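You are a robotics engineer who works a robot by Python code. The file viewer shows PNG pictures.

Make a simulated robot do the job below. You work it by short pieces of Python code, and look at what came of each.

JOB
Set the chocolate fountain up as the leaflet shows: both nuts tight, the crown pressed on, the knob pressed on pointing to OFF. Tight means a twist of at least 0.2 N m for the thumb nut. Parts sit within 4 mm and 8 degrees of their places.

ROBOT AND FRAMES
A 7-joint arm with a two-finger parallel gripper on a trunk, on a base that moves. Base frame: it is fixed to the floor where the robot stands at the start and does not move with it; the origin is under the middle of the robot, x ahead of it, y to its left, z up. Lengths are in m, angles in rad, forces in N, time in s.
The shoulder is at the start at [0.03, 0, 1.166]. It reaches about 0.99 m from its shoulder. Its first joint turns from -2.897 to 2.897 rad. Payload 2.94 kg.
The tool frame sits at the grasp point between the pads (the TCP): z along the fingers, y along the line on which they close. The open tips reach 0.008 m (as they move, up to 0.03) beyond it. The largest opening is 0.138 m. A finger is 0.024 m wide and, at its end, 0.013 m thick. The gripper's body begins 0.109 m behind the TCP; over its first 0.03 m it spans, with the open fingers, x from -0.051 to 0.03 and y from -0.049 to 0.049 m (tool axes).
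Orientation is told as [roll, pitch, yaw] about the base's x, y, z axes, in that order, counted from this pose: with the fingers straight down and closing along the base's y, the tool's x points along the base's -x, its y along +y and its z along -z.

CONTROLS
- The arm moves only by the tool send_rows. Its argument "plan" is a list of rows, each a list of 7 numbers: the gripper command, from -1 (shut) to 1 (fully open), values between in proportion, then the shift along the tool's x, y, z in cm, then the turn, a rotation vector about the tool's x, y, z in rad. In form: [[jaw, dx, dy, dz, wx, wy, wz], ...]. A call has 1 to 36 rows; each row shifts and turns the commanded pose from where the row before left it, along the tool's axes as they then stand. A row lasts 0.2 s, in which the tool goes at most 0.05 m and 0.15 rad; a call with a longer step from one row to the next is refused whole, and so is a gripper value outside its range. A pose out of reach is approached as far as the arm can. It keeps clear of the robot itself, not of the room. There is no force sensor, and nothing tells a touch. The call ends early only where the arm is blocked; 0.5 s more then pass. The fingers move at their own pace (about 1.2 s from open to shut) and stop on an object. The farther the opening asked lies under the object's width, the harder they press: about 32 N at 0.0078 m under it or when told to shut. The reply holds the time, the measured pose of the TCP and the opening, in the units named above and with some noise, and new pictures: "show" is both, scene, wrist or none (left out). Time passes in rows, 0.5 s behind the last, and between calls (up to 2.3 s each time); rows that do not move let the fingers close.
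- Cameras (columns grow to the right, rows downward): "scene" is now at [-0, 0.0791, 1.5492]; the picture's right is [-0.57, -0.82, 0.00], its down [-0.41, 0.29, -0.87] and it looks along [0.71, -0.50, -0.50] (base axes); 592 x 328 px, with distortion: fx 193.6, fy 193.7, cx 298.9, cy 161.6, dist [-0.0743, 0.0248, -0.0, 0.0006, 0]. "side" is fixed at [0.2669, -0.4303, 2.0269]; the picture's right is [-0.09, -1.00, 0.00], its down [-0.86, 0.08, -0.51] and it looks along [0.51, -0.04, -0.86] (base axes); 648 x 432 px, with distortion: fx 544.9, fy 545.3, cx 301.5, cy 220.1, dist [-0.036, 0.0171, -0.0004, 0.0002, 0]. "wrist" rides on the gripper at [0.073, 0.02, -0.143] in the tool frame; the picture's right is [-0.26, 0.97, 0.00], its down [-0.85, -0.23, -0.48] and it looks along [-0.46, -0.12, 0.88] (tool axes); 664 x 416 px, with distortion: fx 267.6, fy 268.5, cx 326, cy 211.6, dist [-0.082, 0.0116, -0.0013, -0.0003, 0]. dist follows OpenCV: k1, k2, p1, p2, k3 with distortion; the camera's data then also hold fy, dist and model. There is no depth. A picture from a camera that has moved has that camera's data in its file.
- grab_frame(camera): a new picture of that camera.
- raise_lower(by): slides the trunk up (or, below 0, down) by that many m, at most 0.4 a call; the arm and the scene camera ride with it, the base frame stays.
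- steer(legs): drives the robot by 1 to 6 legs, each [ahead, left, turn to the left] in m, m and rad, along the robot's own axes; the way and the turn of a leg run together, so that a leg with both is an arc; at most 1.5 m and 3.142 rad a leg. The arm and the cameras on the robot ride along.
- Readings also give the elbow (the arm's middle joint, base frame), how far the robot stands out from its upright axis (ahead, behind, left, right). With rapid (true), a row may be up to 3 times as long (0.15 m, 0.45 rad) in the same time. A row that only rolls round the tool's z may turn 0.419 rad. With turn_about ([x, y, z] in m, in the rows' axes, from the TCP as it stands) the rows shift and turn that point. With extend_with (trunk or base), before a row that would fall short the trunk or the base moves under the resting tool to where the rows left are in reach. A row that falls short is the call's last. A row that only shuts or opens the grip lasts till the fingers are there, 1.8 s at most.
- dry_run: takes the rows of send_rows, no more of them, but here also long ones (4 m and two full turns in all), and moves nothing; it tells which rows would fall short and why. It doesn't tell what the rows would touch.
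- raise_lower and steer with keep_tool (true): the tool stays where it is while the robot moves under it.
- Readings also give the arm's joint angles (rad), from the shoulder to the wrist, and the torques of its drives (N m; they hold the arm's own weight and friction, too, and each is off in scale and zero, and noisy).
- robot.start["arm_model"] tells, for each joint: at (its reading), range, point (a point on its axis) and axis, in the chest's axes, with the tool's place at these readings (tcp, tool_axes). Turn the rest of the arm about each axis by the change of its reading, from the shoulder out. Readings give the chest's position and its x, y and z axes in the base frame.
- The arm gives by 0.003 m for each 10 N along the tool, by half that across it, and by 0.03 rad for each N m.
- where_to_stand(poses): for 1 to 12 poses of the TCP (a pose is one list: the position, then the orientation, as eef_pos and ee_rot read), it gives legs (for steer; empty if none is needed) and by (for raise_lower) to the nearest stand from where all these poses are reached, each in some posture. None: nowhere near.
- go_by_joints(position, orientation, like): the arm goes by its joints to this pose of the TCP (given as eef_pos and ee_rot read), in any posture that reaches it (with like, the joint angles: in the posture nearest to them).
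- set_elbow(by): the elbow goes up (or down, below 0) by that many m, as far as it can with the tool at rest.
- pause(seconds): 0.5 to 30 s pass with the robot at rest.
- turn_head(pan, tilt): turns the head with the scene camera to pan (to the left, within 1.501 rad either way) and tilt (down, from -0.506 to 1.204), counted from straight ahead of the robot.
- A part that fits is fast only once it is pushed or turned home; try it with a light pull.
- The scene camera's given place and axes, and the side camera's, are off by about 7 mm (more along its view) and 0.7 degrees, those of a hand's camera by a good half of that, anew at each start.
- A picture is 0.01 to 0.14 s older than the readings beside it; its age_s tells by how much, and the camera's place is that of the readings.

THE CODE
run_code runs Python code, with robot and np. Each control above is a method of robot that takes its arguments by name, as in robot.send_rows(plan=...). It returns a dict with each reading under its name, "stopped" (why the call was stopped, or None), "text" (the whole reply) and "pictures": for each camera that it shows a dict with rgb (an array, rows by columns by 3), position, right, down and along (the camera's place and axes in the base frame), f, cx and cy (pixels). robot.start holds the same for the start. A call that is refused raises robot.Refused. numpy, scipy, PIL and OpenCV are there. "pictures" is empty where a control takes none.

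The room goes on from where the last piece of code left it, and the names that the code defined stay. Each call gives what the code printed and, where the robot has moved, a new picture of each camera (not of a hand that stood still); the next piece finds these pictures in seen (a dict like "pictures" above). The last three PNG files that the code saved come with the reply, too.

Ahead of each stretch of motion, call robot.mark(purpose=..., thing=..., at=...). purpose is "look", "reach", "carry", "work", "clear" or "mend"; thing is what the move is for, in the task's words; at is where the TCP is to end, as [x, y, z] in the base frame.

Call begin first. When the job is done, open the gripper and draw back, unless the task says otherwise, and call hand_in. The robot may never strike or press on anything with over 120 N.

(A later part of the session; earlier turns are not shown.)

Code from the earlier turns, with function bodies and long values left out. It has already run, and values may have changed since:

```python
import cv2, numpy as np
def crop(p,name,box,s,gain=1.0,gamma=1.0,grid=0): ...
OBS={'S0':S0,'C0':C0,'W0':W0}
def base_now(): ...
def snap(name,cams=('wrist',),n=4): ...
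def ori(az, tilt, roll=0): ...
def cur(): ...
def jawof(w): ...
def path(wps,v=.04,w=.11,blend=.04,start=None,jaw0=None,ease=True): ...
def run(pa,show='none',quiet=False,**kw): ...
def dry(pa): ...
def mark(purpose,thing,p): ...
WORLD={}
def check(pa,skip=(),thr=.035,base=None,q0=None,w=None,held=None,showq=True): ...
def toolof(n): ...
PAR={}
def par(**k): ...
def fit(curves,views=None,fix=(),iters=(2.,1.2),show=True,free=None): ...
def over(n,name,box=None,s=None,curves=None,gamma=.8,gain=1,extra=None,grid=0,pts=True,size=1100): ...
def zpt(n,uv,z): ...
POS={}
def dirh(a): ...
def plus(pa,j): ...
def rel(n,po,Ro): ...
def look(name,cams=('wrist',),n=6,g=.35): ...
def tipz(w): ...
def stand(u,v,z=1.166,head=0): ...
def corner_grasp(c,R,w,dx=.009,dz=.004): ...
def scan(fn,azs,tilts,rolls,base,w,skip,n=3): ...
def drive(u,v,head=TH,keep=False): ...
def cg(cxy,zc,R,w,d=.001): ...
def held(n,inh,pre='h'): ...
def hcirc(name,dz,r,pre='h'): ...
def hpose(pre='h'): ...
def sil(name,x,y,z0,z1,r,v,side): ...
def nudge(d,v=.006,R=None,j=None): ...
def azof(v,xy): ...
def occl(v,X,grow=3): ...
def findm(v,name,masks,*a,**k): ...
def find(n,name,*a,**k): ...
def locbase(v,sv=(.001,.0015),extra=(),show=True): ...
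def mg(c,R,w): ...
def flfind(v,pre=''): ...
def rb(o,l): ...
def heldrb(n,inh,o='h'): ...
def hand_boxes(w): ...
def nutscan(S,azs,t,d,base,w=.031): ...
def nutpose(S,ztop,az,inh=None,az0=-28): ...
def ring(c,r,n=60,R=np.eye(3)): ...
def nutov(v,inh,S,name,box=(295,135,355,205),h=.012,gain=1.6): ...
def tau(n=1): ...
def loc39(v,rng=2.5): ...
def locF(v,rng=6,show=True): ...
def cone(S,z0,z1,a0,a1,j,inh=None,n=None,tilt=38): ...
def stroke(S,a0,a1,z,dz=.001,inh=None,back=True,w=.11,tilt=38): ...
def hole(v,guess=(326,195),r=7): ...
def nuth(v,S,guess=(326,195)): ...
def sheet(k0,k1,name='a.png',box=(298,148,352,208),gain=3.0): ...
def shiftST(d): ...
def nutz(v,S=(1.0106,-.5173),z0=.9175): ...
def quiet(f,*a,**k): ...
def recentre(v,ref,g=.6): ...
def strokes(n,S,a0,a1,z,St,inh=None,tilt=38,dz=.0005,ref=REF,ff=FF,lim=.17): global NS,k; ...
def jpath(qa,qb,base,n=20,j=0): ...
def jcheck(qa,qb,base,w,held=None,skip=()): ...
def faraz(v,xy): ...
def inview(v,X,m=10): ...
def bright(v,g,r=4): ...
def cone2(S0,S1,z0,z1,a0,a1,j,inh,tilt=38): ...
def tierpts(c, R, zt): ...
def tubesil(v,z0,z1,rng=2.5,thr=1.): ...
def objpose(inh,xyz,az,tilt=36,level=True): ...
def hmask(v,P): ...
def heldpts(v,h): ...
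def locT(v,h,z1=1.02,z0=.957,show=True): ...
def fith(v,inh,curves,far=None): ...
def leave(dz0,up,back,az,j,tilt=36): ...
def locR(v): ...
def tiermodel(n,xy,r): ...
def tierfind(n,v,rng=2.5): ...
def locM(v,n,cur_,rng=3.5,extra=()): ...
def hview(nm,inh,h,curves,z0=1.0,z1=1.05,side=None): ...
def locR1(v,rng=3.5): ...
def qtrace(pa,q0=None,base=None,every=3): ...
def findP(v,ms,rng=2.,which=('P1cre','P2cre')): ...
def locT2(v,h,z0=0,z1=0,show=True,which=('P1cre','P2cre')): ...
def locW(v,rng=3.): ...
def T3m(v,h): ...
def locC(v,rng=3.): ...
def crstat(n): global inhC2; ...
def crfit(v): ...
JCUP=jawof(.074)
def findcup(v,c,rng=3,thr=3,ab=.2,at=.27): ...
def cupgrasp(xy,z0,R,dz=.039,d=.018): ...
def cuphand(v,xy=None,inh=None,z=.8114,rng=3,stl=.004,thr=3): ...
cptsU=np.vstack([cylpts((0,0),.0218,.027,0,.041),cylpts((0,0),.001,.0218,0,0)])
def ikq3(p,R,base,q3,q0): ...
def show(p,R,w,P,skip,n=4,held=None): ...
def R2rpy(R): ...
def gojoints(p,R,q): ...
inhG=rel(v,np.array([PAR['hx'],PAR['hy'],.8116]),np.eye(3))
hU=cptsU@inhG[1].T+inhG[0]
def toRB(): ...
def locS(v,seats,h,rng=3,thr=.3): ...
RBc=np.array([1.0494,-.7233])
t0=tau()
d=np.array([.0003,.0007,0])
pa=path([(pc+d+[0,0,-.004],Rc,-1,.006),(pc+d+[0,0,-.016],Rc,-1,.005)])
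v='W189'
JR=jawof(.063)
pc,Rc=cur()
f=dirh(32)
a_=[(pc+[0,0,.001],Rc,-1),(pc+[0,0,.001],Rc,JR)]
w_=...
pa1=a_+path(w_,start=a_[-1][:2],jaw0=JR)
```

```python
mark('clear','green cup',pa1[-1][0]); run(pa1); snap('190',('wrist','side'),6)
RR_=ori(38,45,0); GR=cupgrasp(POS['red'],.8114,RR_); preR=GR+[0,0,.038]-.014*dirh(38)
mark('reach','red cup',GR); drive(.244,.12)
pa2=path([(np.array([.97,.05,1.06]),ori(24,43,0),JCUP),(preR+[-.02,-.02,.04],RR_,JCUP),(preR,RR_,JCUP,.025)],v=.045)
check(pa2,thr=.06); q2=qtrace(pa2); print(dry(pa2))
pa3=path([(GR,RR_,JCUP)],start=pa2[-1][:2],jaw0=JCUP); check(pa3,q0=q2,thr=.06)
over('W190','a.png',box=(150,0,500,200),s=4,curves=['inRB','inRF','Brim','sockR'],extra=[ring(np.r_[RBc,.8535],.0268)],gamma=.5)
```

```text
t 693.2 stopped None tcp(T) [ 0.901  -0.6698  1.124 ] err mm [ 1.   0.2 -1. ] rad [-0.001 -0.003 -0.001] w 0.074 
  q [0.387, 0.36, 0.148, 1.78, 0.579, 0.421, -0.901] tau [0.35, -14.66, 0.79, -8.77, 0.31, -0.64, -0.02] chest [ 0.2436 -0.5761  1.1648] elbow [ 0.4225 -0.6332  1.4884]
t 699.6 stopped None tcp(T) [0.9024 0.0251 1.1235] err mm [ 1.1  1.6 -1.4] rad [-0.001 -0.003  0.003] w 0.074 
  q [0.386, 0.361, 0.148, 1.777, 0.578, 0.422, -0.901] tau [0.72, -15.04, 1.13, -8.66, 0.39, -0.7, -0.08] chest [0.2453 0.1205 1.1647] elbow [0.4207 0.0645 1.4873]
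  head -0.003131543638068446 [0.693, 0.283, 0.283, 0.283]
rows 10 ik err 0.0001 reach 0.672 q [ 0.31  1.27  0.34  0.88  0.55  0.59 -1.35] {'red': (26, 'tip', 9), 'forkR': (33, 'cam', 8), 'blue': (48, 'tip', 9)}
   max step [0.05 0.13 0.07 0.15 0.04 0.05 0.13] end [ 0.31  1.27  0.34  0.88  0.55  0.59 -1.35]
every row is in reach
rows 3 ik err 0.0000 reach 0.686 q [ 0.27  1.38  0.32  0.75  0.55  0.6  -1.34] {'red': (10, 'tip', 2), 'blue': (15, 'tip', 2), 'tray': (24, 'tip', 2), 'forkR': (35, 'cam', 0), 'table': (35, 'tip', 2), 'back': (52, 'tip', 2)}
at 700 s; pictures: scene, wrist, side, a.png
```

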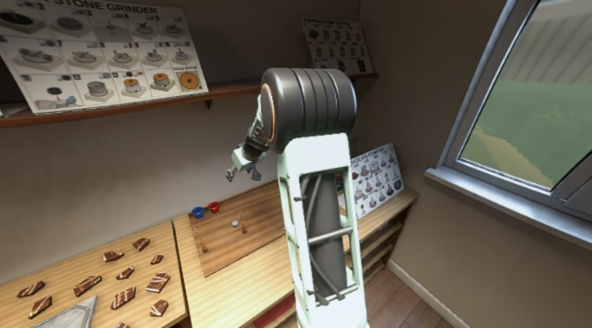

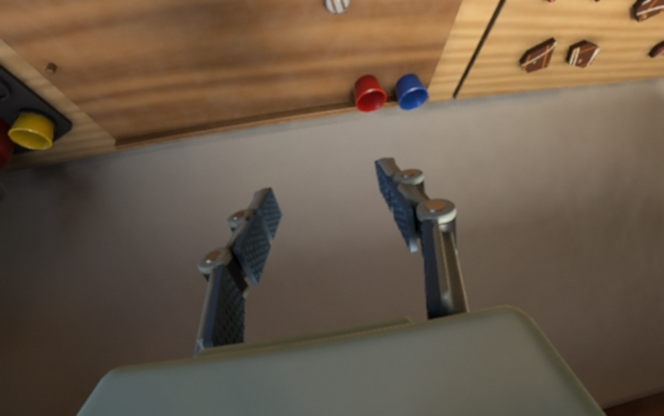

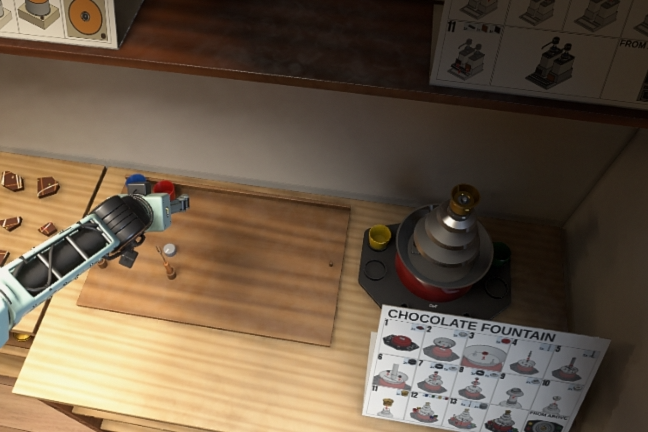

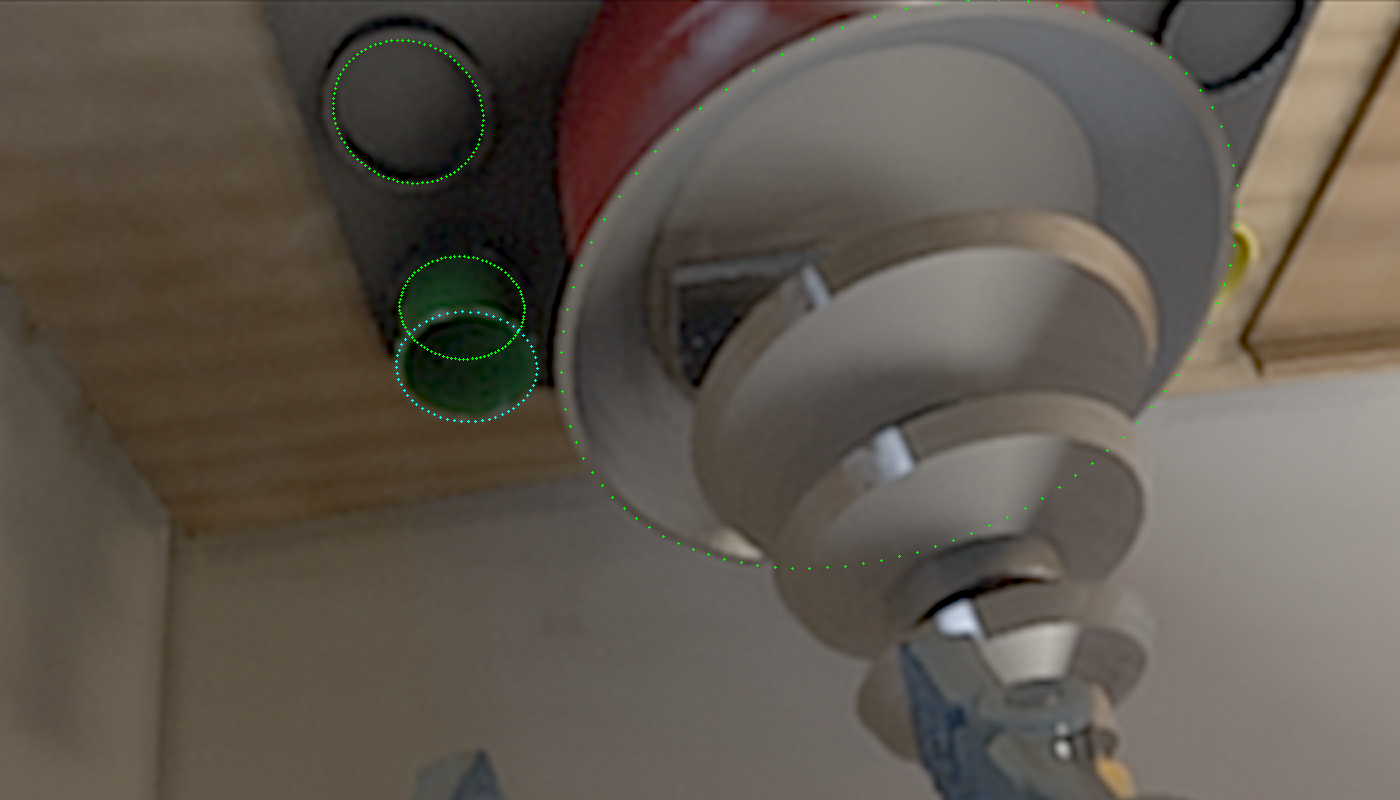

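```python
pa2=path([(np.array([1.02,.07,1.04]),ori(26,43,0),JCUP),(preR+[-.004,-.008,.04],RR_,JCUP),(preR,RR_,JCUP,.025)],v=.045)
check(pa2,thr=.06); mark('reach','red cup',GR); run(pa2); look('191')
v='W191'
for c_ in 'rb': findcup(v,c_,rng=4,thr=2)
fit(['ru_b','bu_b'],views=[v],free=['rux','ruy','bux','buy'])
over(v,'a.png',box=(230,70,480,230),s=5.5,curves=['ru_b','ru_t','bu_b','bu_t'],gamma=.8)
```

```text
rows 10 ik err 0.0002 reach 0.672 q [ 0.31  1.27  0.35  0.88  0.53  0.58 -1.34] {'red': (26, 'tip', 9), 'forkR': (34, 'cam', 9), 'blue': (48, 'tip', 9)}
t 702.0 stopped None tcp(T) [1.0851 0.1268 0.9003] err mm [-0.1  0.5 -0.8] rad [-0.002 -0.001 -0.   ] w 0.074 
  q [0.318, 1.276, 0.374, 0.871, 0.494, 0.579, -1.319] tau [0.33, -24.13, 4.05, -7.76, 0.72, -0.39, -0.1] chest [0.2452 0.12   1.1647] elbow [0.6135 0.0233 1.2387]
W191 tool [1.0847 0.1266 0.9004] tool-cmd [-0.5  0.3 -0.7] [-1.5 -1.  -1.8]
rux 1105.0(0.1)  ruy 143.0(0.1)  bux 1114.6(0.2)  buy 223.1(0.2)
    W191/ru_b:61,0.07 W191/bu_b:48,0.06
at 702 s; pictures: scene, wrist, side, a.png
```

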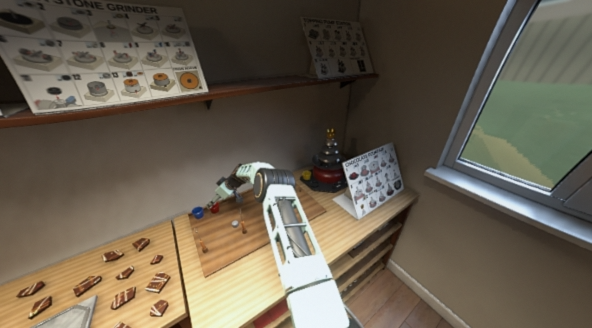

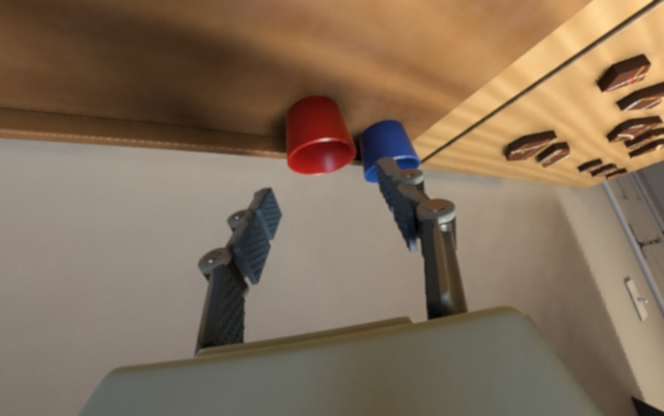

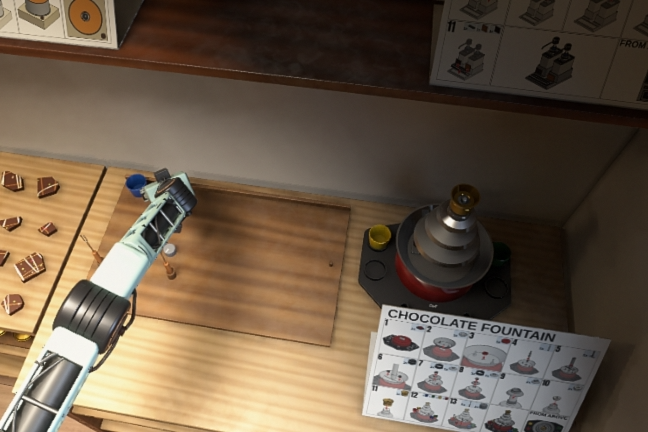

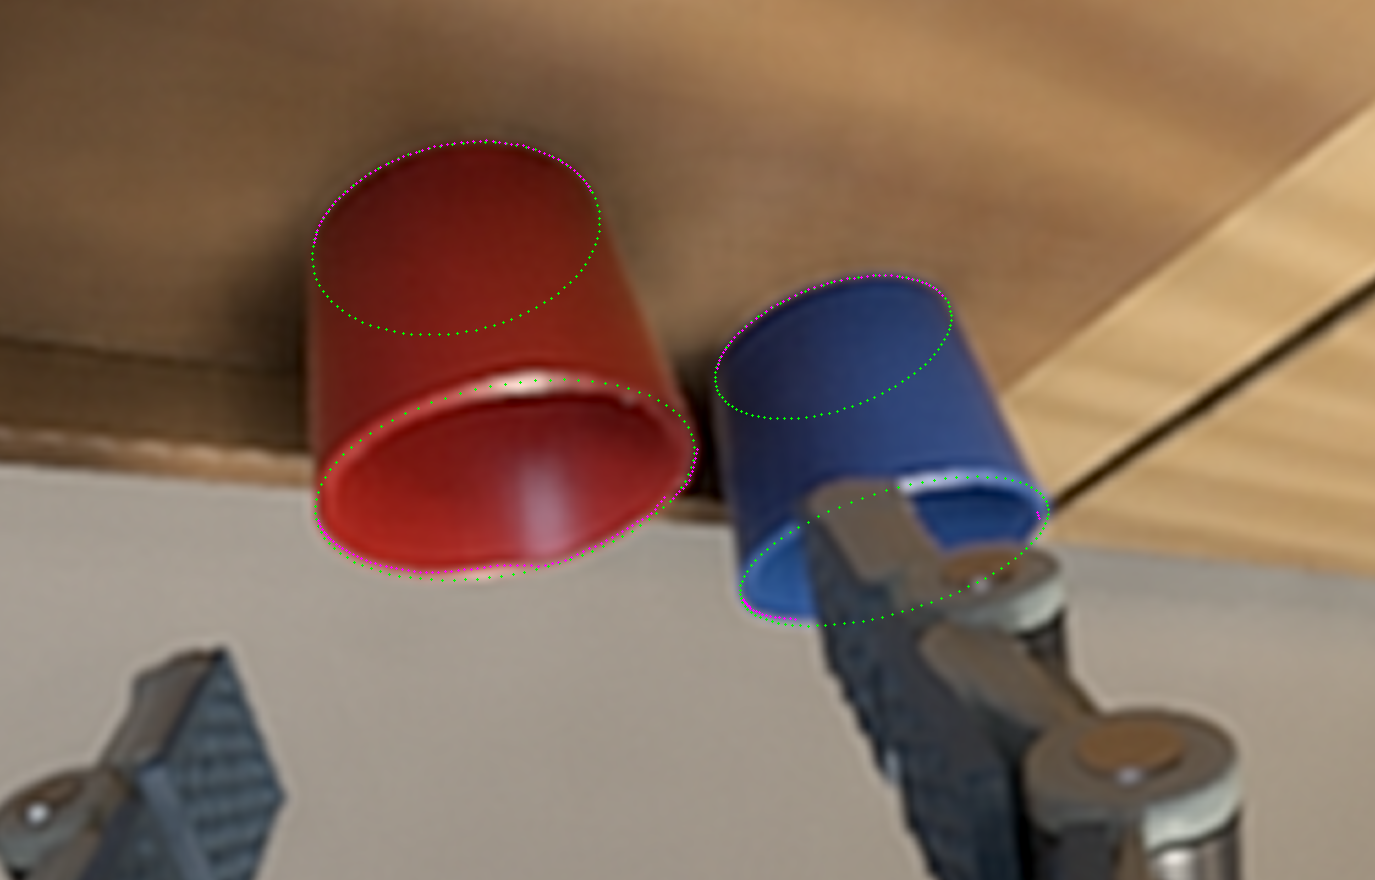

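```python
WORLD['blue']=cptsU+[PAR['bux'],PAR['buy'],.8114]
off=toolof('W191')[0]-cur()[0]; print(off)
GR=cupgrasp((PAR['rux'],PAR['ruy']),.8114,RR_)-off*[1,1,0]
J70=jawof(.070)
pa=path([(GR+[0,0,.012]-.004*dirh(38),RR_,J70),(GR,RR_,J70,.012)])
check(pa,skip=('red',)); mark('reach','red cup',GR)
run(plus(pa,-1)); look('192')
def cuphand0(v,xy):
    inh=rel(v,np.r_[xy,.8116],np.eye(3)); held(v,inh); par(hz=(.8116,.0002),htx=(0,.001),hty=(0,.001))
    a=faraz(v,xy); find(v,'hu_b',4,arc=(a+.3,a+.7),thr=2,step=1.); fit(['hu_b'],views=[v],free=['hx','hy'])
    inh=rel(v,np.array([PAR['hx'],PAR['hy'],.8116]),np.eye(3)); print(inh[0]+inh[1][:,2]*.039); return inh
v='W192'; inhR=cuphand0(v,(PAR['rux'],PAR['ruy']))
over(v,'a.png',box=(250,100,400,240),s=7,curves=['hu_b','hu_t'],gamma=1)
WORLD.pop('red',None); hU=cptsU@inhR[1].T+inhR[0]
LFc=np.array([.9733,-.4293])
pH,RH=objpose(inhR,np.r_[LFc,.828],-33,45); pc,Rc=cur()
pa=path([(pc+[-.002,-.002,.03],Rc,-1,.03),(pc+[-.01,-.04,.075],ori(36,45,0),-1),(np.array([1.05,-.06,.95]),ori(22,45,0),-1),(np.array([.97,-.25,.94]),ori(-12,45,0),-1),(pH+[-.012,.035,.035],RH,-1),(pH,RH,-1,.02)],v=.045)
check(pa,held=hU,w=.054,thr=.05); qtrace(pa); print(dry(pa+[(pH+[0,0,-.017],RH,-1)]))
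```

```text
[-0.0004  0.0002 -0.0005]
rows 4 ik err 0.0001 reach 0.685 q [ 0.28  1.38  0.37  0.76  0.49  0.59 -1.32] {'blue': (15, 'tip', 3), 'tray': (24, 'tip', 3), 'forkR': (34, 'cam', 0), 'table': (35, 'tip', 3)}
t 704.1 stopped None tcp(T) [1.0967 0.1349 0.863 ] err mm [ 1.4 -0.1 -0.1] rad [-0.002  0.     0.   ] w 0.0522 
  q [0.278, 1.393, 0.365, 0.737, 0.482, 0.592, -1.312] tau [0.53, -25.1, 3.61, -7.86, 0.73, -0.35, -0.09] chest [0.2453 0.12   1.1647] elbow [0.6239 0.0331 1.1984]
W192 tool [1.0958 0.1362 0.8633] tool-cmd [0.5 1.2 0.1] [-1.4 -0.5 -0.6]
hx 1106.4(0.1)  hy 144.0(0.1)
    W192/hu_b:66,0.05
[-0.0004 -0.0003  0.0183]
rows 19 ik err 0.0002 reach 0.690 q [ 0.59  1.37 -0.29  0.7   0.79  0.36 -0.61] {'tray': (10, 'held', 0), 'base': (13, 'held', 18), 'blue': (19, 'tip', 0), 'table': (21, 'held', 0), 'cLB': (28, 'held', 18), 'bowl': (31, 'k1', 18), 'forkR': (38, 'cam', 0)}
   max step [0.06 0.08 0.14 0.11 0.03 0.08 0.13] end [ 0.59  1.37 -0.29  0.7   0.79  0.36 -0.61]
every row is in reach
at 704 s; pictures: scene, wrist, side, a.png
```

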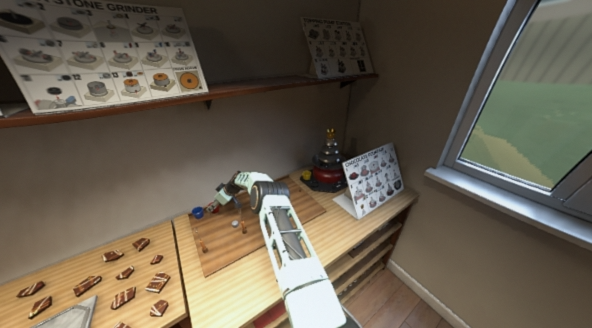

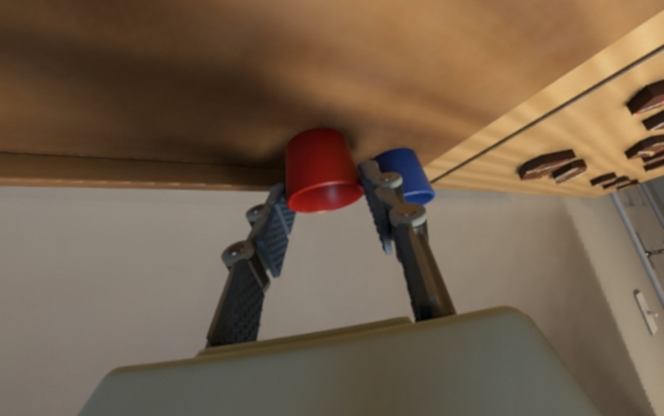

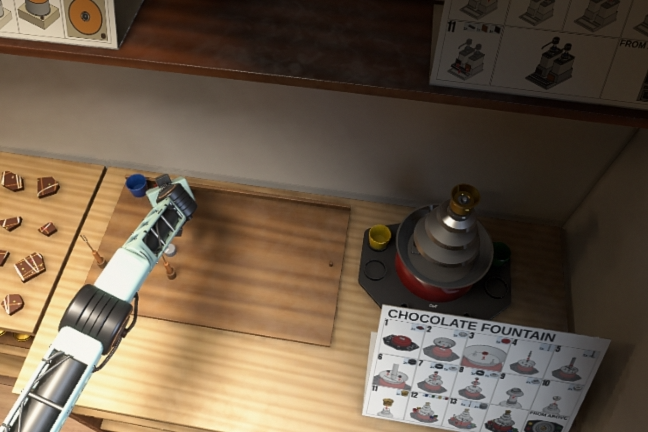

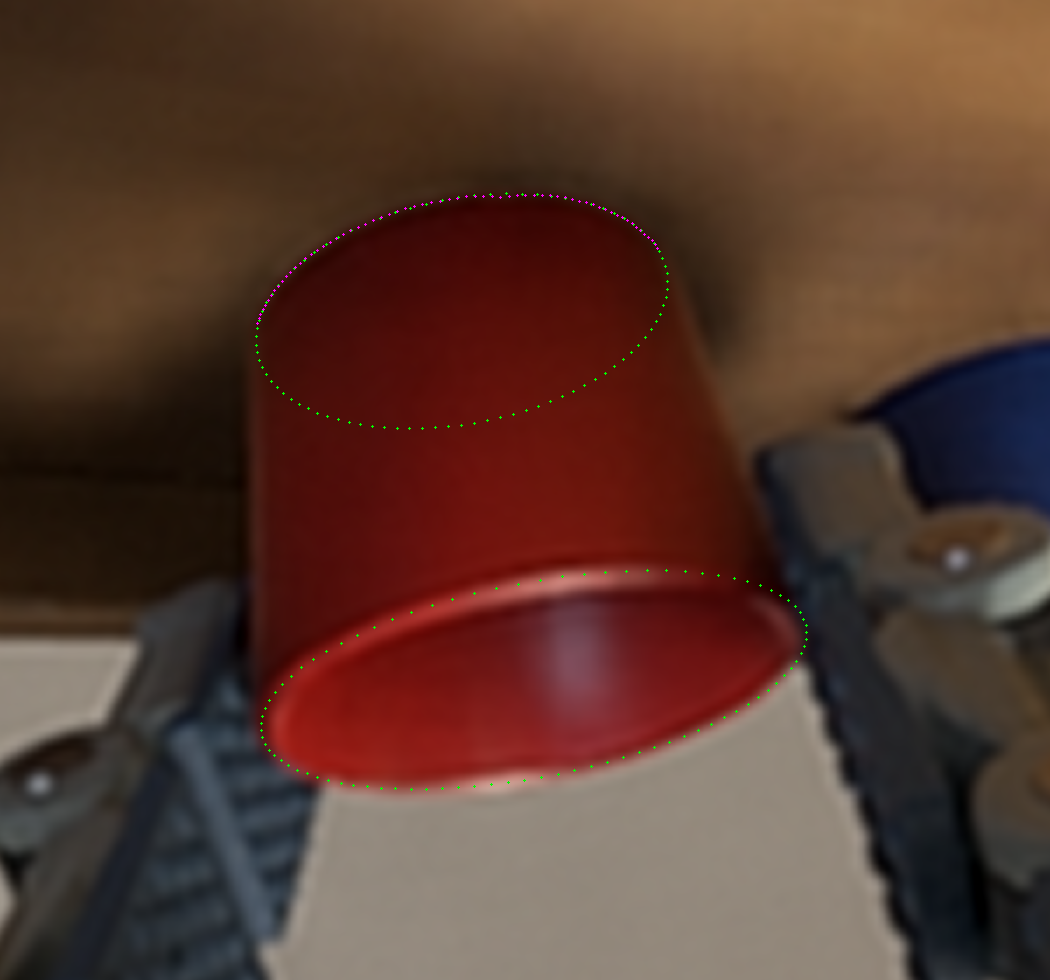

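```python
mark('carry','red cup',pH+[0,0,-.016]); run(pa); look('193'); t0=tau()
v='W193'; locS(v,['LF'],hU)
held(v,inhR); print('cup base',np.round([PAR['hx'],PAR['hy'],PAR['hz']],4), PAR['sLFx'],PAR['sLFy'])
over(v,'a.png',box=(0,0,664,416),s=2,curves=['hu_b','hu_t','Brim','inLF','sockR','sockL'],gamma=.55,pts=False)
over(v,'b.png',box=(260,90,400,230),s=7,curves=['hu_b','hu_t','inLF'],gamma=.5)
```

```text
t 709.0 stopped None tcp(T) [ 0.9663 -0.4219  0.8791] err mm [ 3.9 -0.1 -0.6] rad [0.003 0.    0.01 ] w 0.0522 
  q [0.604, 1.389, -0.269, 0.665, 0.737, 0.375, -0.572] tau [0.92, -25.41, -0.76, -8.98, 0.22, -1.08, -0.11] chest [0.2445 0.1195 1.1649] elbow [ 0.566  -0.0931  1.1959]
W193 tool [ 0.9654 -0.4229  0.8808] tool-cmd [ 3.  -1.   1.1] [ 1.7 -1.6  6.9]
W193 dv [-0.9  0.2 -0.8 -1.3  0.7  0.2] inLF:66,0.55 Brim:85,0.34
tool-cmd [ 0.9 -0.7  0.2]
cup base [ 0.9755 -0.4301  0.8284] 0.9734559079818611 -0.42997306060263746
at 709 s; pictures: scene, wrist, side, a.png, b.png
```

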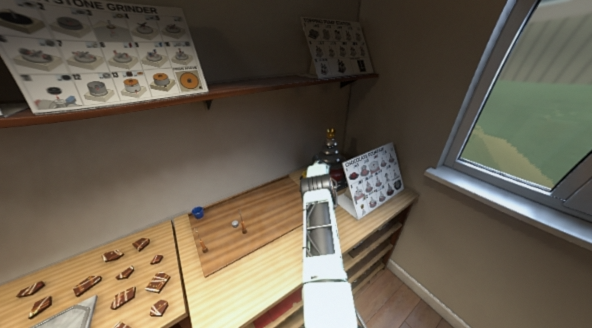

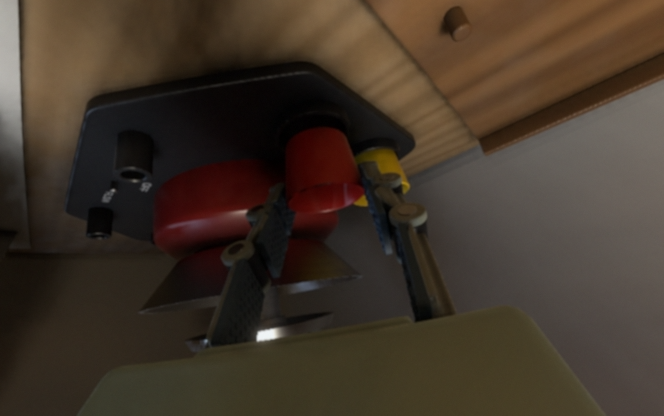

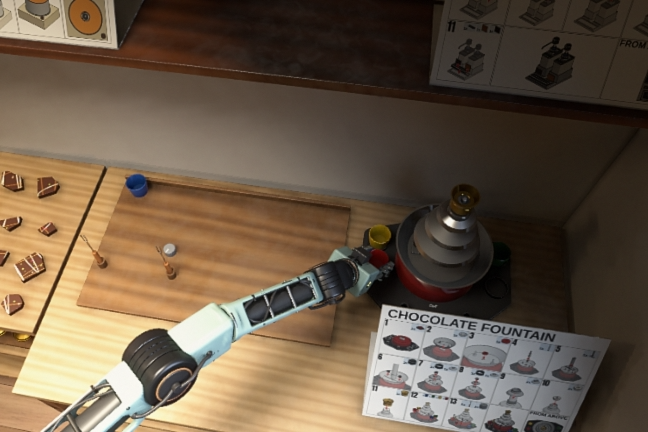

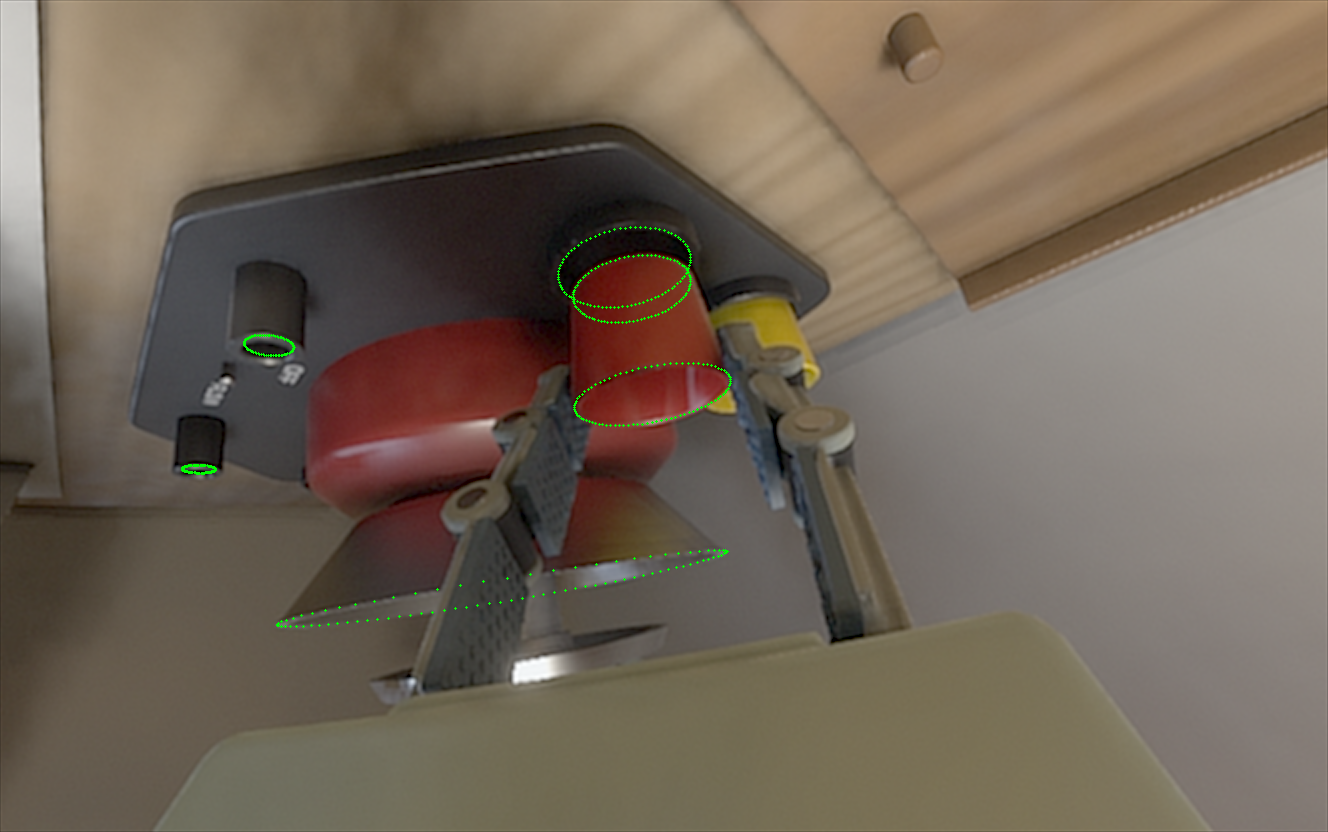

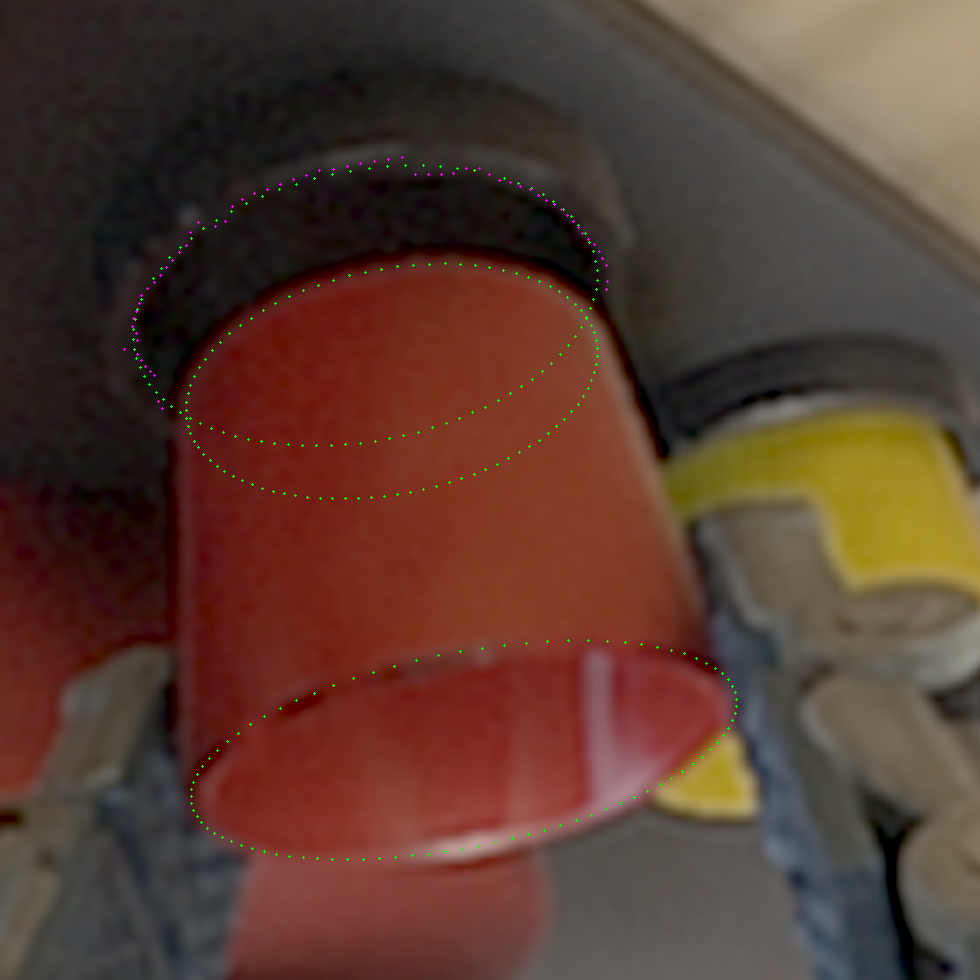

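```python
pc,Rc=cur(); d=np.array([-.0019,.0003,0])
pa=path([(pc+d+[0,0,-.005],Rc,-1,.006),(pc+d+[0,0,-.0175],Rc,-1,.005)])
run(pa); look('194',g=0); print((tau()-t0).round(2))
v='W194'; locS(v,[],hU)
held(v,inhR); print('cup base',np.round([PAR['hx'],PAR['hy'],PAR['hz']],4))
over(v,'b.png',box=(260,90,400,230),s=7,curves=['hu_b','hu_t','inLF'],gamma=.5)
```

```text
t 710.4 stopped None tcp(T) [ 0.9643 -0.4214  0.8625] err mm [2.6 0.4 0.2] rad [ 0.001 -0.001  0.005] w 0.0522 
  q [0.611, 1.414, -0.25, 0.66, 0.74, 0.349, -0.592] tau [0.57, -24.95, -0.99, -8.91, 0.21, -0.92, -0.05] chest [0.2445 0.1196 1.1649] elbow [ 0.5622 -0.0937  1.1895]
W194 tool [ 0.964  -0.4208  0.8629] tool-cmd [2.3 1.  0.6] [1.3 0.5 3.5]
[-0.35  0.46 -0.23  0.07 -0.01  0.16  0.06]
W194 dv [0.3 0.8 1.1 4.9 3.5 0.4] Brim:79,0.36
tool-cmd [2.4 2.  0.8]
cup base [ 0.9748 -0.4268  0.8114]
at 710 s; pictures: scene, wrist, side, b.png
```

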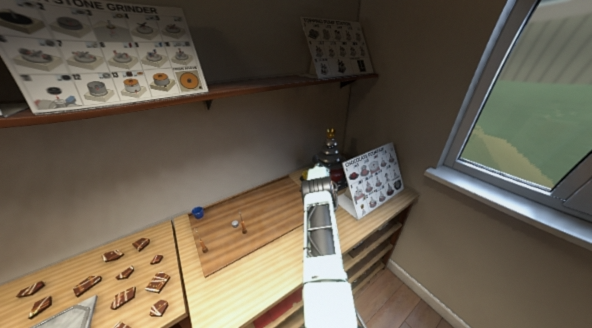

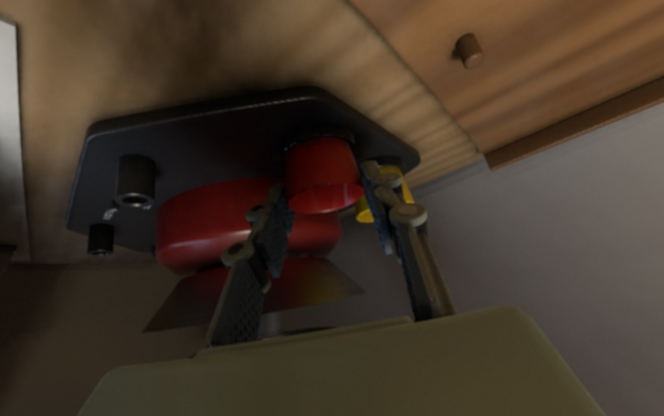

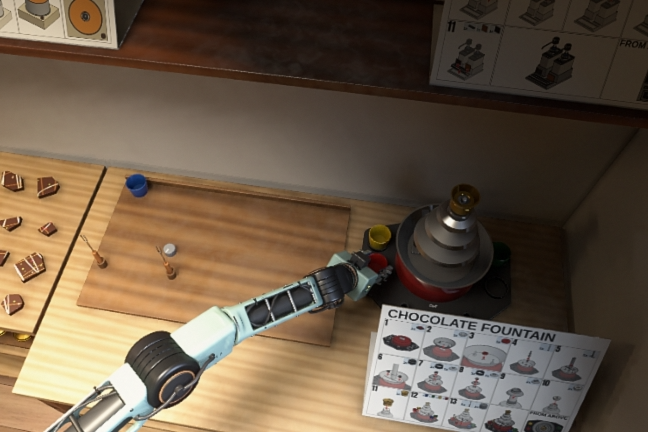

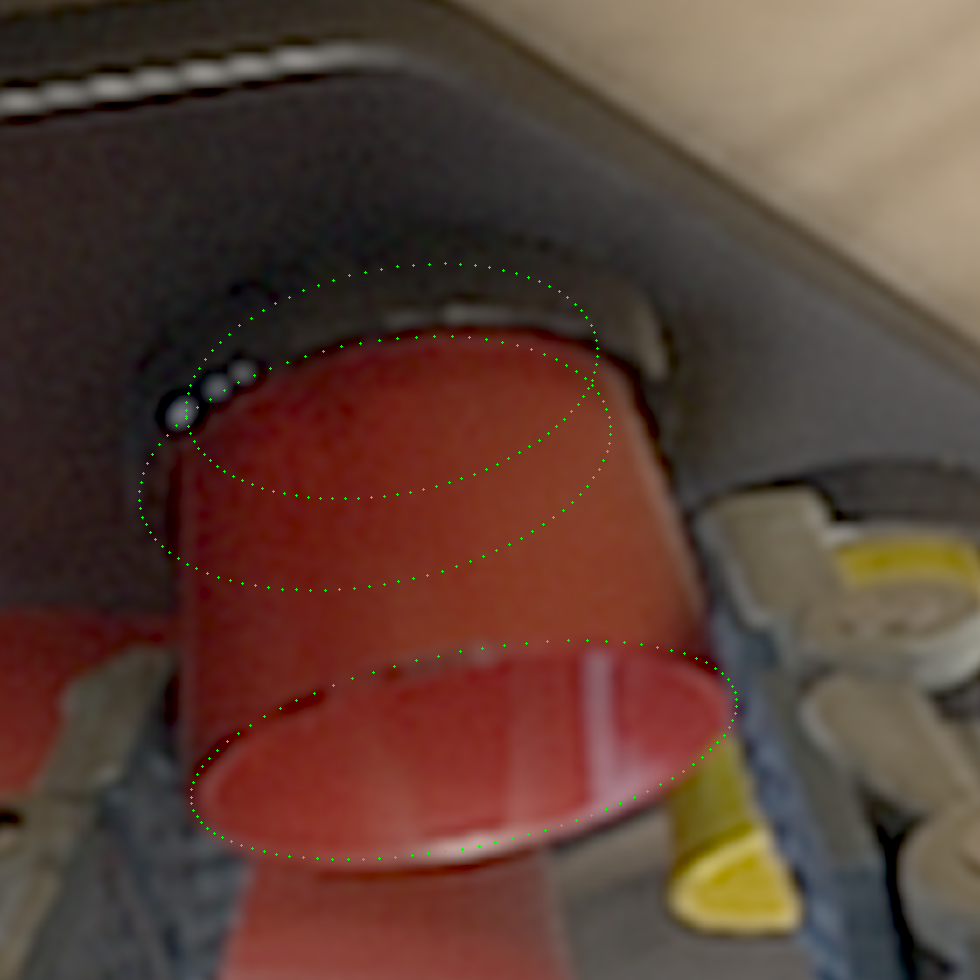

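```python
WORLD['cLF']=cptsU+np.r_[LFc,.812]
RFc=np.array([.9691,-.7229])
for v_ in (-.578,-.5):
  for az,t in ((25,28),(35,28),(25,31),(35,31),(42,31)):
    R=ori(az,t,0); p=cupgrasp(RFc,.812,R); base=stand(.244,v_,1.166)
    q,e,P=ikq3(p,R,base,.1,[.4,1.1,0,1.1,.6,.6,-1]); print(v_,az,t,'e%.4f r%.3f'%(e,np.linalg.norm(P[5]-P[1])),q.round(2),show(p,R,.064,P,('table','tray')))
for az,t in ((7,28),(7,31),(0,31)):
    R=ori(az,t,0); p=cupgrasp((PAR['bux'],PAR['buy']),.8114,R)
    q,e,P=ikq3(p,R,base_now(),0,[-.1,1.3,0,.7,0,.6,0]); print(az,t,'e%.4f r%.3f'%(e,np.linalg.norm(P[5]-P[1])),q.round(2),show(p,R,.072,P,('table','tray','blue')))
```

```text
-0.578 25 28 e0.0000 r0.609 [ 0.4   1.04  0.1   1.29  0.53  0.53 -1.22] 12:base/tip 21:bowl/k2 30:cRB/tip 31:leaflet/wrist
-0.578 35 28 e0.0000 r0.627 [ 0.42  1.08  0.1   1.18  0.53  0.67 -1.38] 17:base/tip 23:cRB/tip 30:bowl/k2 38:leaflet/forearm
-0.578 25 31 e0.0000 r0.601 [ 0.42  1.03  0.1   1.33  0.67  0.49 -1.37] 12:base/tip 17:leaflet/wrist 24:bowl/k2 30:cRB/tip
-0.578 35 31 e0.0000 r0.621 [ 0.44  1.08  0.1   1.22  0.64  0.64 -1.49] 17:base/tip 23:cRB/tip 27:leaflet/forearm 33:bowl/k2
-0.578 42 31 e0.0000 r0.637 [ 0.45  1.12  0.1   1.13  0.6   0.75 -1.57] 18:cRB/tip 20:base/tip 32:leaflet/forearm 37:right/wrist
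-0.5 25 28 e0.0000 r0.640 [ 0.51  1.12  0.1   1.11  0.48  0.66 -1.26] 12:base/tip 21:bowl/k2 30:leaflet/forearm 30:cRB/tip
-0.5 35 28 e0.0000 r0.659 [ 0.52  1.18  0.1   0.98  0.48  0.81 -1.41] 17:base/tip 23:cRB/tip 30:bowl/k2 33:leaflet/forearm
-0.5 25 31 e0.0000 r0.632 [ 0.53  1.11  0.1   1.16  0.6   0.63 -1.38] 12:base/tip 17:leaflet/wrist 24:bowl/k2 30:cRB/tip
-0.5 35 31 e0.0000 r0.654 [ 0.54  1.18  0.1   1.01  0.57  0.79 -1.5 ] 17:base/tip 23:cRB/tip 23:leaflet/forearm 33:bowl/k2
-0.5 42 31 e0.0000 r0.671 [ 0.55  1.23  0.1   0.89  0.54  0.92 -1.56] 18:cRB/tip 20:base/tip 26:leaflet/forearm 37:right/wrist
7 28 e0.0001 r0.713 [-0.13  1.52  0.    0.28 -0.    0.86  0.  ] 51:forkL/cam 65:back/tip 145:forkR/cam 152:knob/cam
7 31 e0.0001 r0.700 [-0.13  1.38  0.    0.58 -0.    0.64  0.  ] 44:forkL/cam 65:back/tip 141:forkR/cam 146:knob/cam
0 31 e0.0000 r0.702 [-0.15  1.39  0.    0.55 -0.12  0.66  0.23] 47:forkL/cam 70:back/tip 148:forkR/body 149:knob/k2
at 710 s; pictures: none, as the robot has not moved
```

```python
JR=jawof(.064)
pc,Rc=cur(); f=dirh(-33)
a_=[(pc,Rc,JR)]
w_=[(pc+[0,0,.014]-.012*f,Rc,JR,.012),(pc+[0,0,.055]-.04*f,Rc,JCUP)]
pa1=a_+path(w_,start=a_[-1][:2],jaw0=JR)
check(pa1,skip=('cLF',)); q1=qtrace(pa1)
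RBl=ori(6,31,0); GB=cupgrasp((PAR['bux'],PAR['buy']),.8114,RBl); preB=GB+[0,0,.038]-.010*dirh(6)
pa2=path([(np.array([.98,-.22,1.0]),ori(-20,40,0),JCUP),(np.array([1.05,.02,1.02]),ori(-3,33,0),JCUP),(preB+[-.015,-.04,.07],RBl,JCUP),(preB,RBl,JCUP,.025)],start=pa1[-1][:2],jaw0=JCUP,v=.045)
check(pa2,q0=q1,thr=.07); q2=qtrace(pa2,q1); print(dry(pa1+pa2+[(GB,RBl,JCUP)]))
```

```text
rows 6 ik err 0.0002 reach 0.692 q [ 0.65  1.13 -0.1   1.07  0.76  0.21 -0.77] {'base': (16, 'tip', 0), 'cLB': (26, 'tip', 0), 'table': (34, 'tip', 0)}
   max step [0.01 0.09 0.05 0.13 0.01 0.04 0.07] end [ 0.65  1.13 -0.1   1.07  0.76  0.21 -0.77]
rows 19 ik err 0.0002 reach 0.688 q [-0.26  1.28 -0.38  0.73  0.5   0.65 -0.18] {'blue': (25, 'tip', 18), 'bowl': (43, 'tip', 0), 'cLF': (49, 'tip', 0), 'forkL': (50, 'cam', 18), 'tray': (63, 'tip', 18)}
   max step [0.08 0.06 0.04 0.07 0.03 0.05 0.04] end [-0.26  1.28 -0.38  0.73  0.5   0.65 -0.18]
every row is in reach
at 710 s; pictures: scene, wrist, side
```

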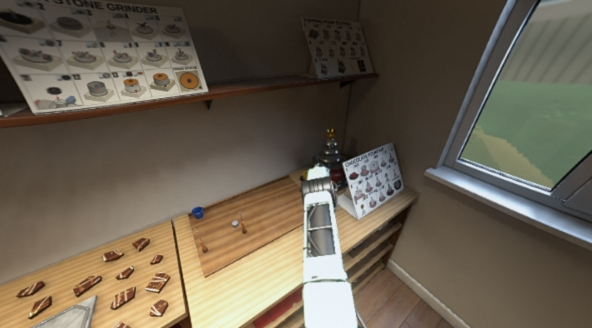

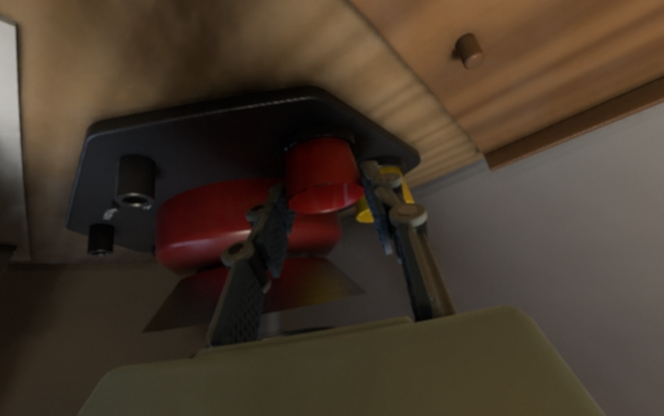

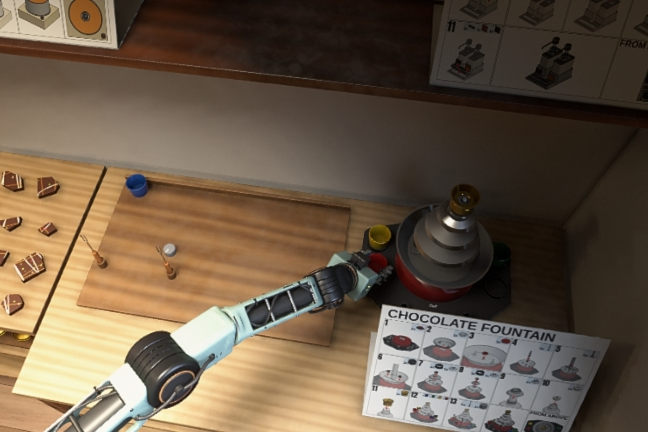

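```python
mark('clear','red cup',pa1[-1][0]); run(pa1); snap('195',n=6)
mark('reach','blue cup',GB); run(pa2); look('196')
v='W196'; findcup(v,'b',rng=4,thr=2); fit(['bu_b'],views=[v],free=['bux','buy'])
over(v,'a.png',box=(250,70,400,200),s=6,curves=['bu_b','bu_t'],gamma=.8)
over('W195','b.png',box=(100,60,450,300),s=4,curves=['inLB','inLF'],extra=[ring(np.r_[LFc,.8535],.0268)],gamma=.55)
```

```text
t 712.5 stopped None tcp(T) [ 0.9299 -0.3973  0.9175] err mm [1.8 2.7 0.2] rad [-0.001 -0.003 -0.   ] w 0.0729 
  q [0.635, 1.138, -0.122, 1.066, 0.834, 0.216, -0.826] tau [0.07, -23.69, -0.51, -8.87, 0.14, -0.78, -0.05] chest [0.2448 0.12   1.1666] elbow [ 0.5459 -0.0891  1.2873]
t 716.8 stopped None tcp(T) [1.0975 0.2199 0.9033] err mm [ 2.1 -1.2 -0.5] rad [-0.004  0.002  0.002] w 0.0729 
  q [-0.269, 1.29, -0.412, 0.714, 0.529, 0.663, -0.192] tau [0.79, -24.61, -2.05, -8.42, 0.09, -0.84, -0.05] chest [0.2453 0.1198 1.1654] elbow [0.6211 0.2023 1.2381]
W196 tool [1.096  0.2212 0.9034] tool-cmd [ 0.6  0.2 -0.5] [-3.8  2.2  1. ]
bux 1114.8(0.1)  buy 221.9(0.1)
    W196/bu_b:60,0.08
at 717 s; pictures: scene, wrist, side, a.png, b.png
```

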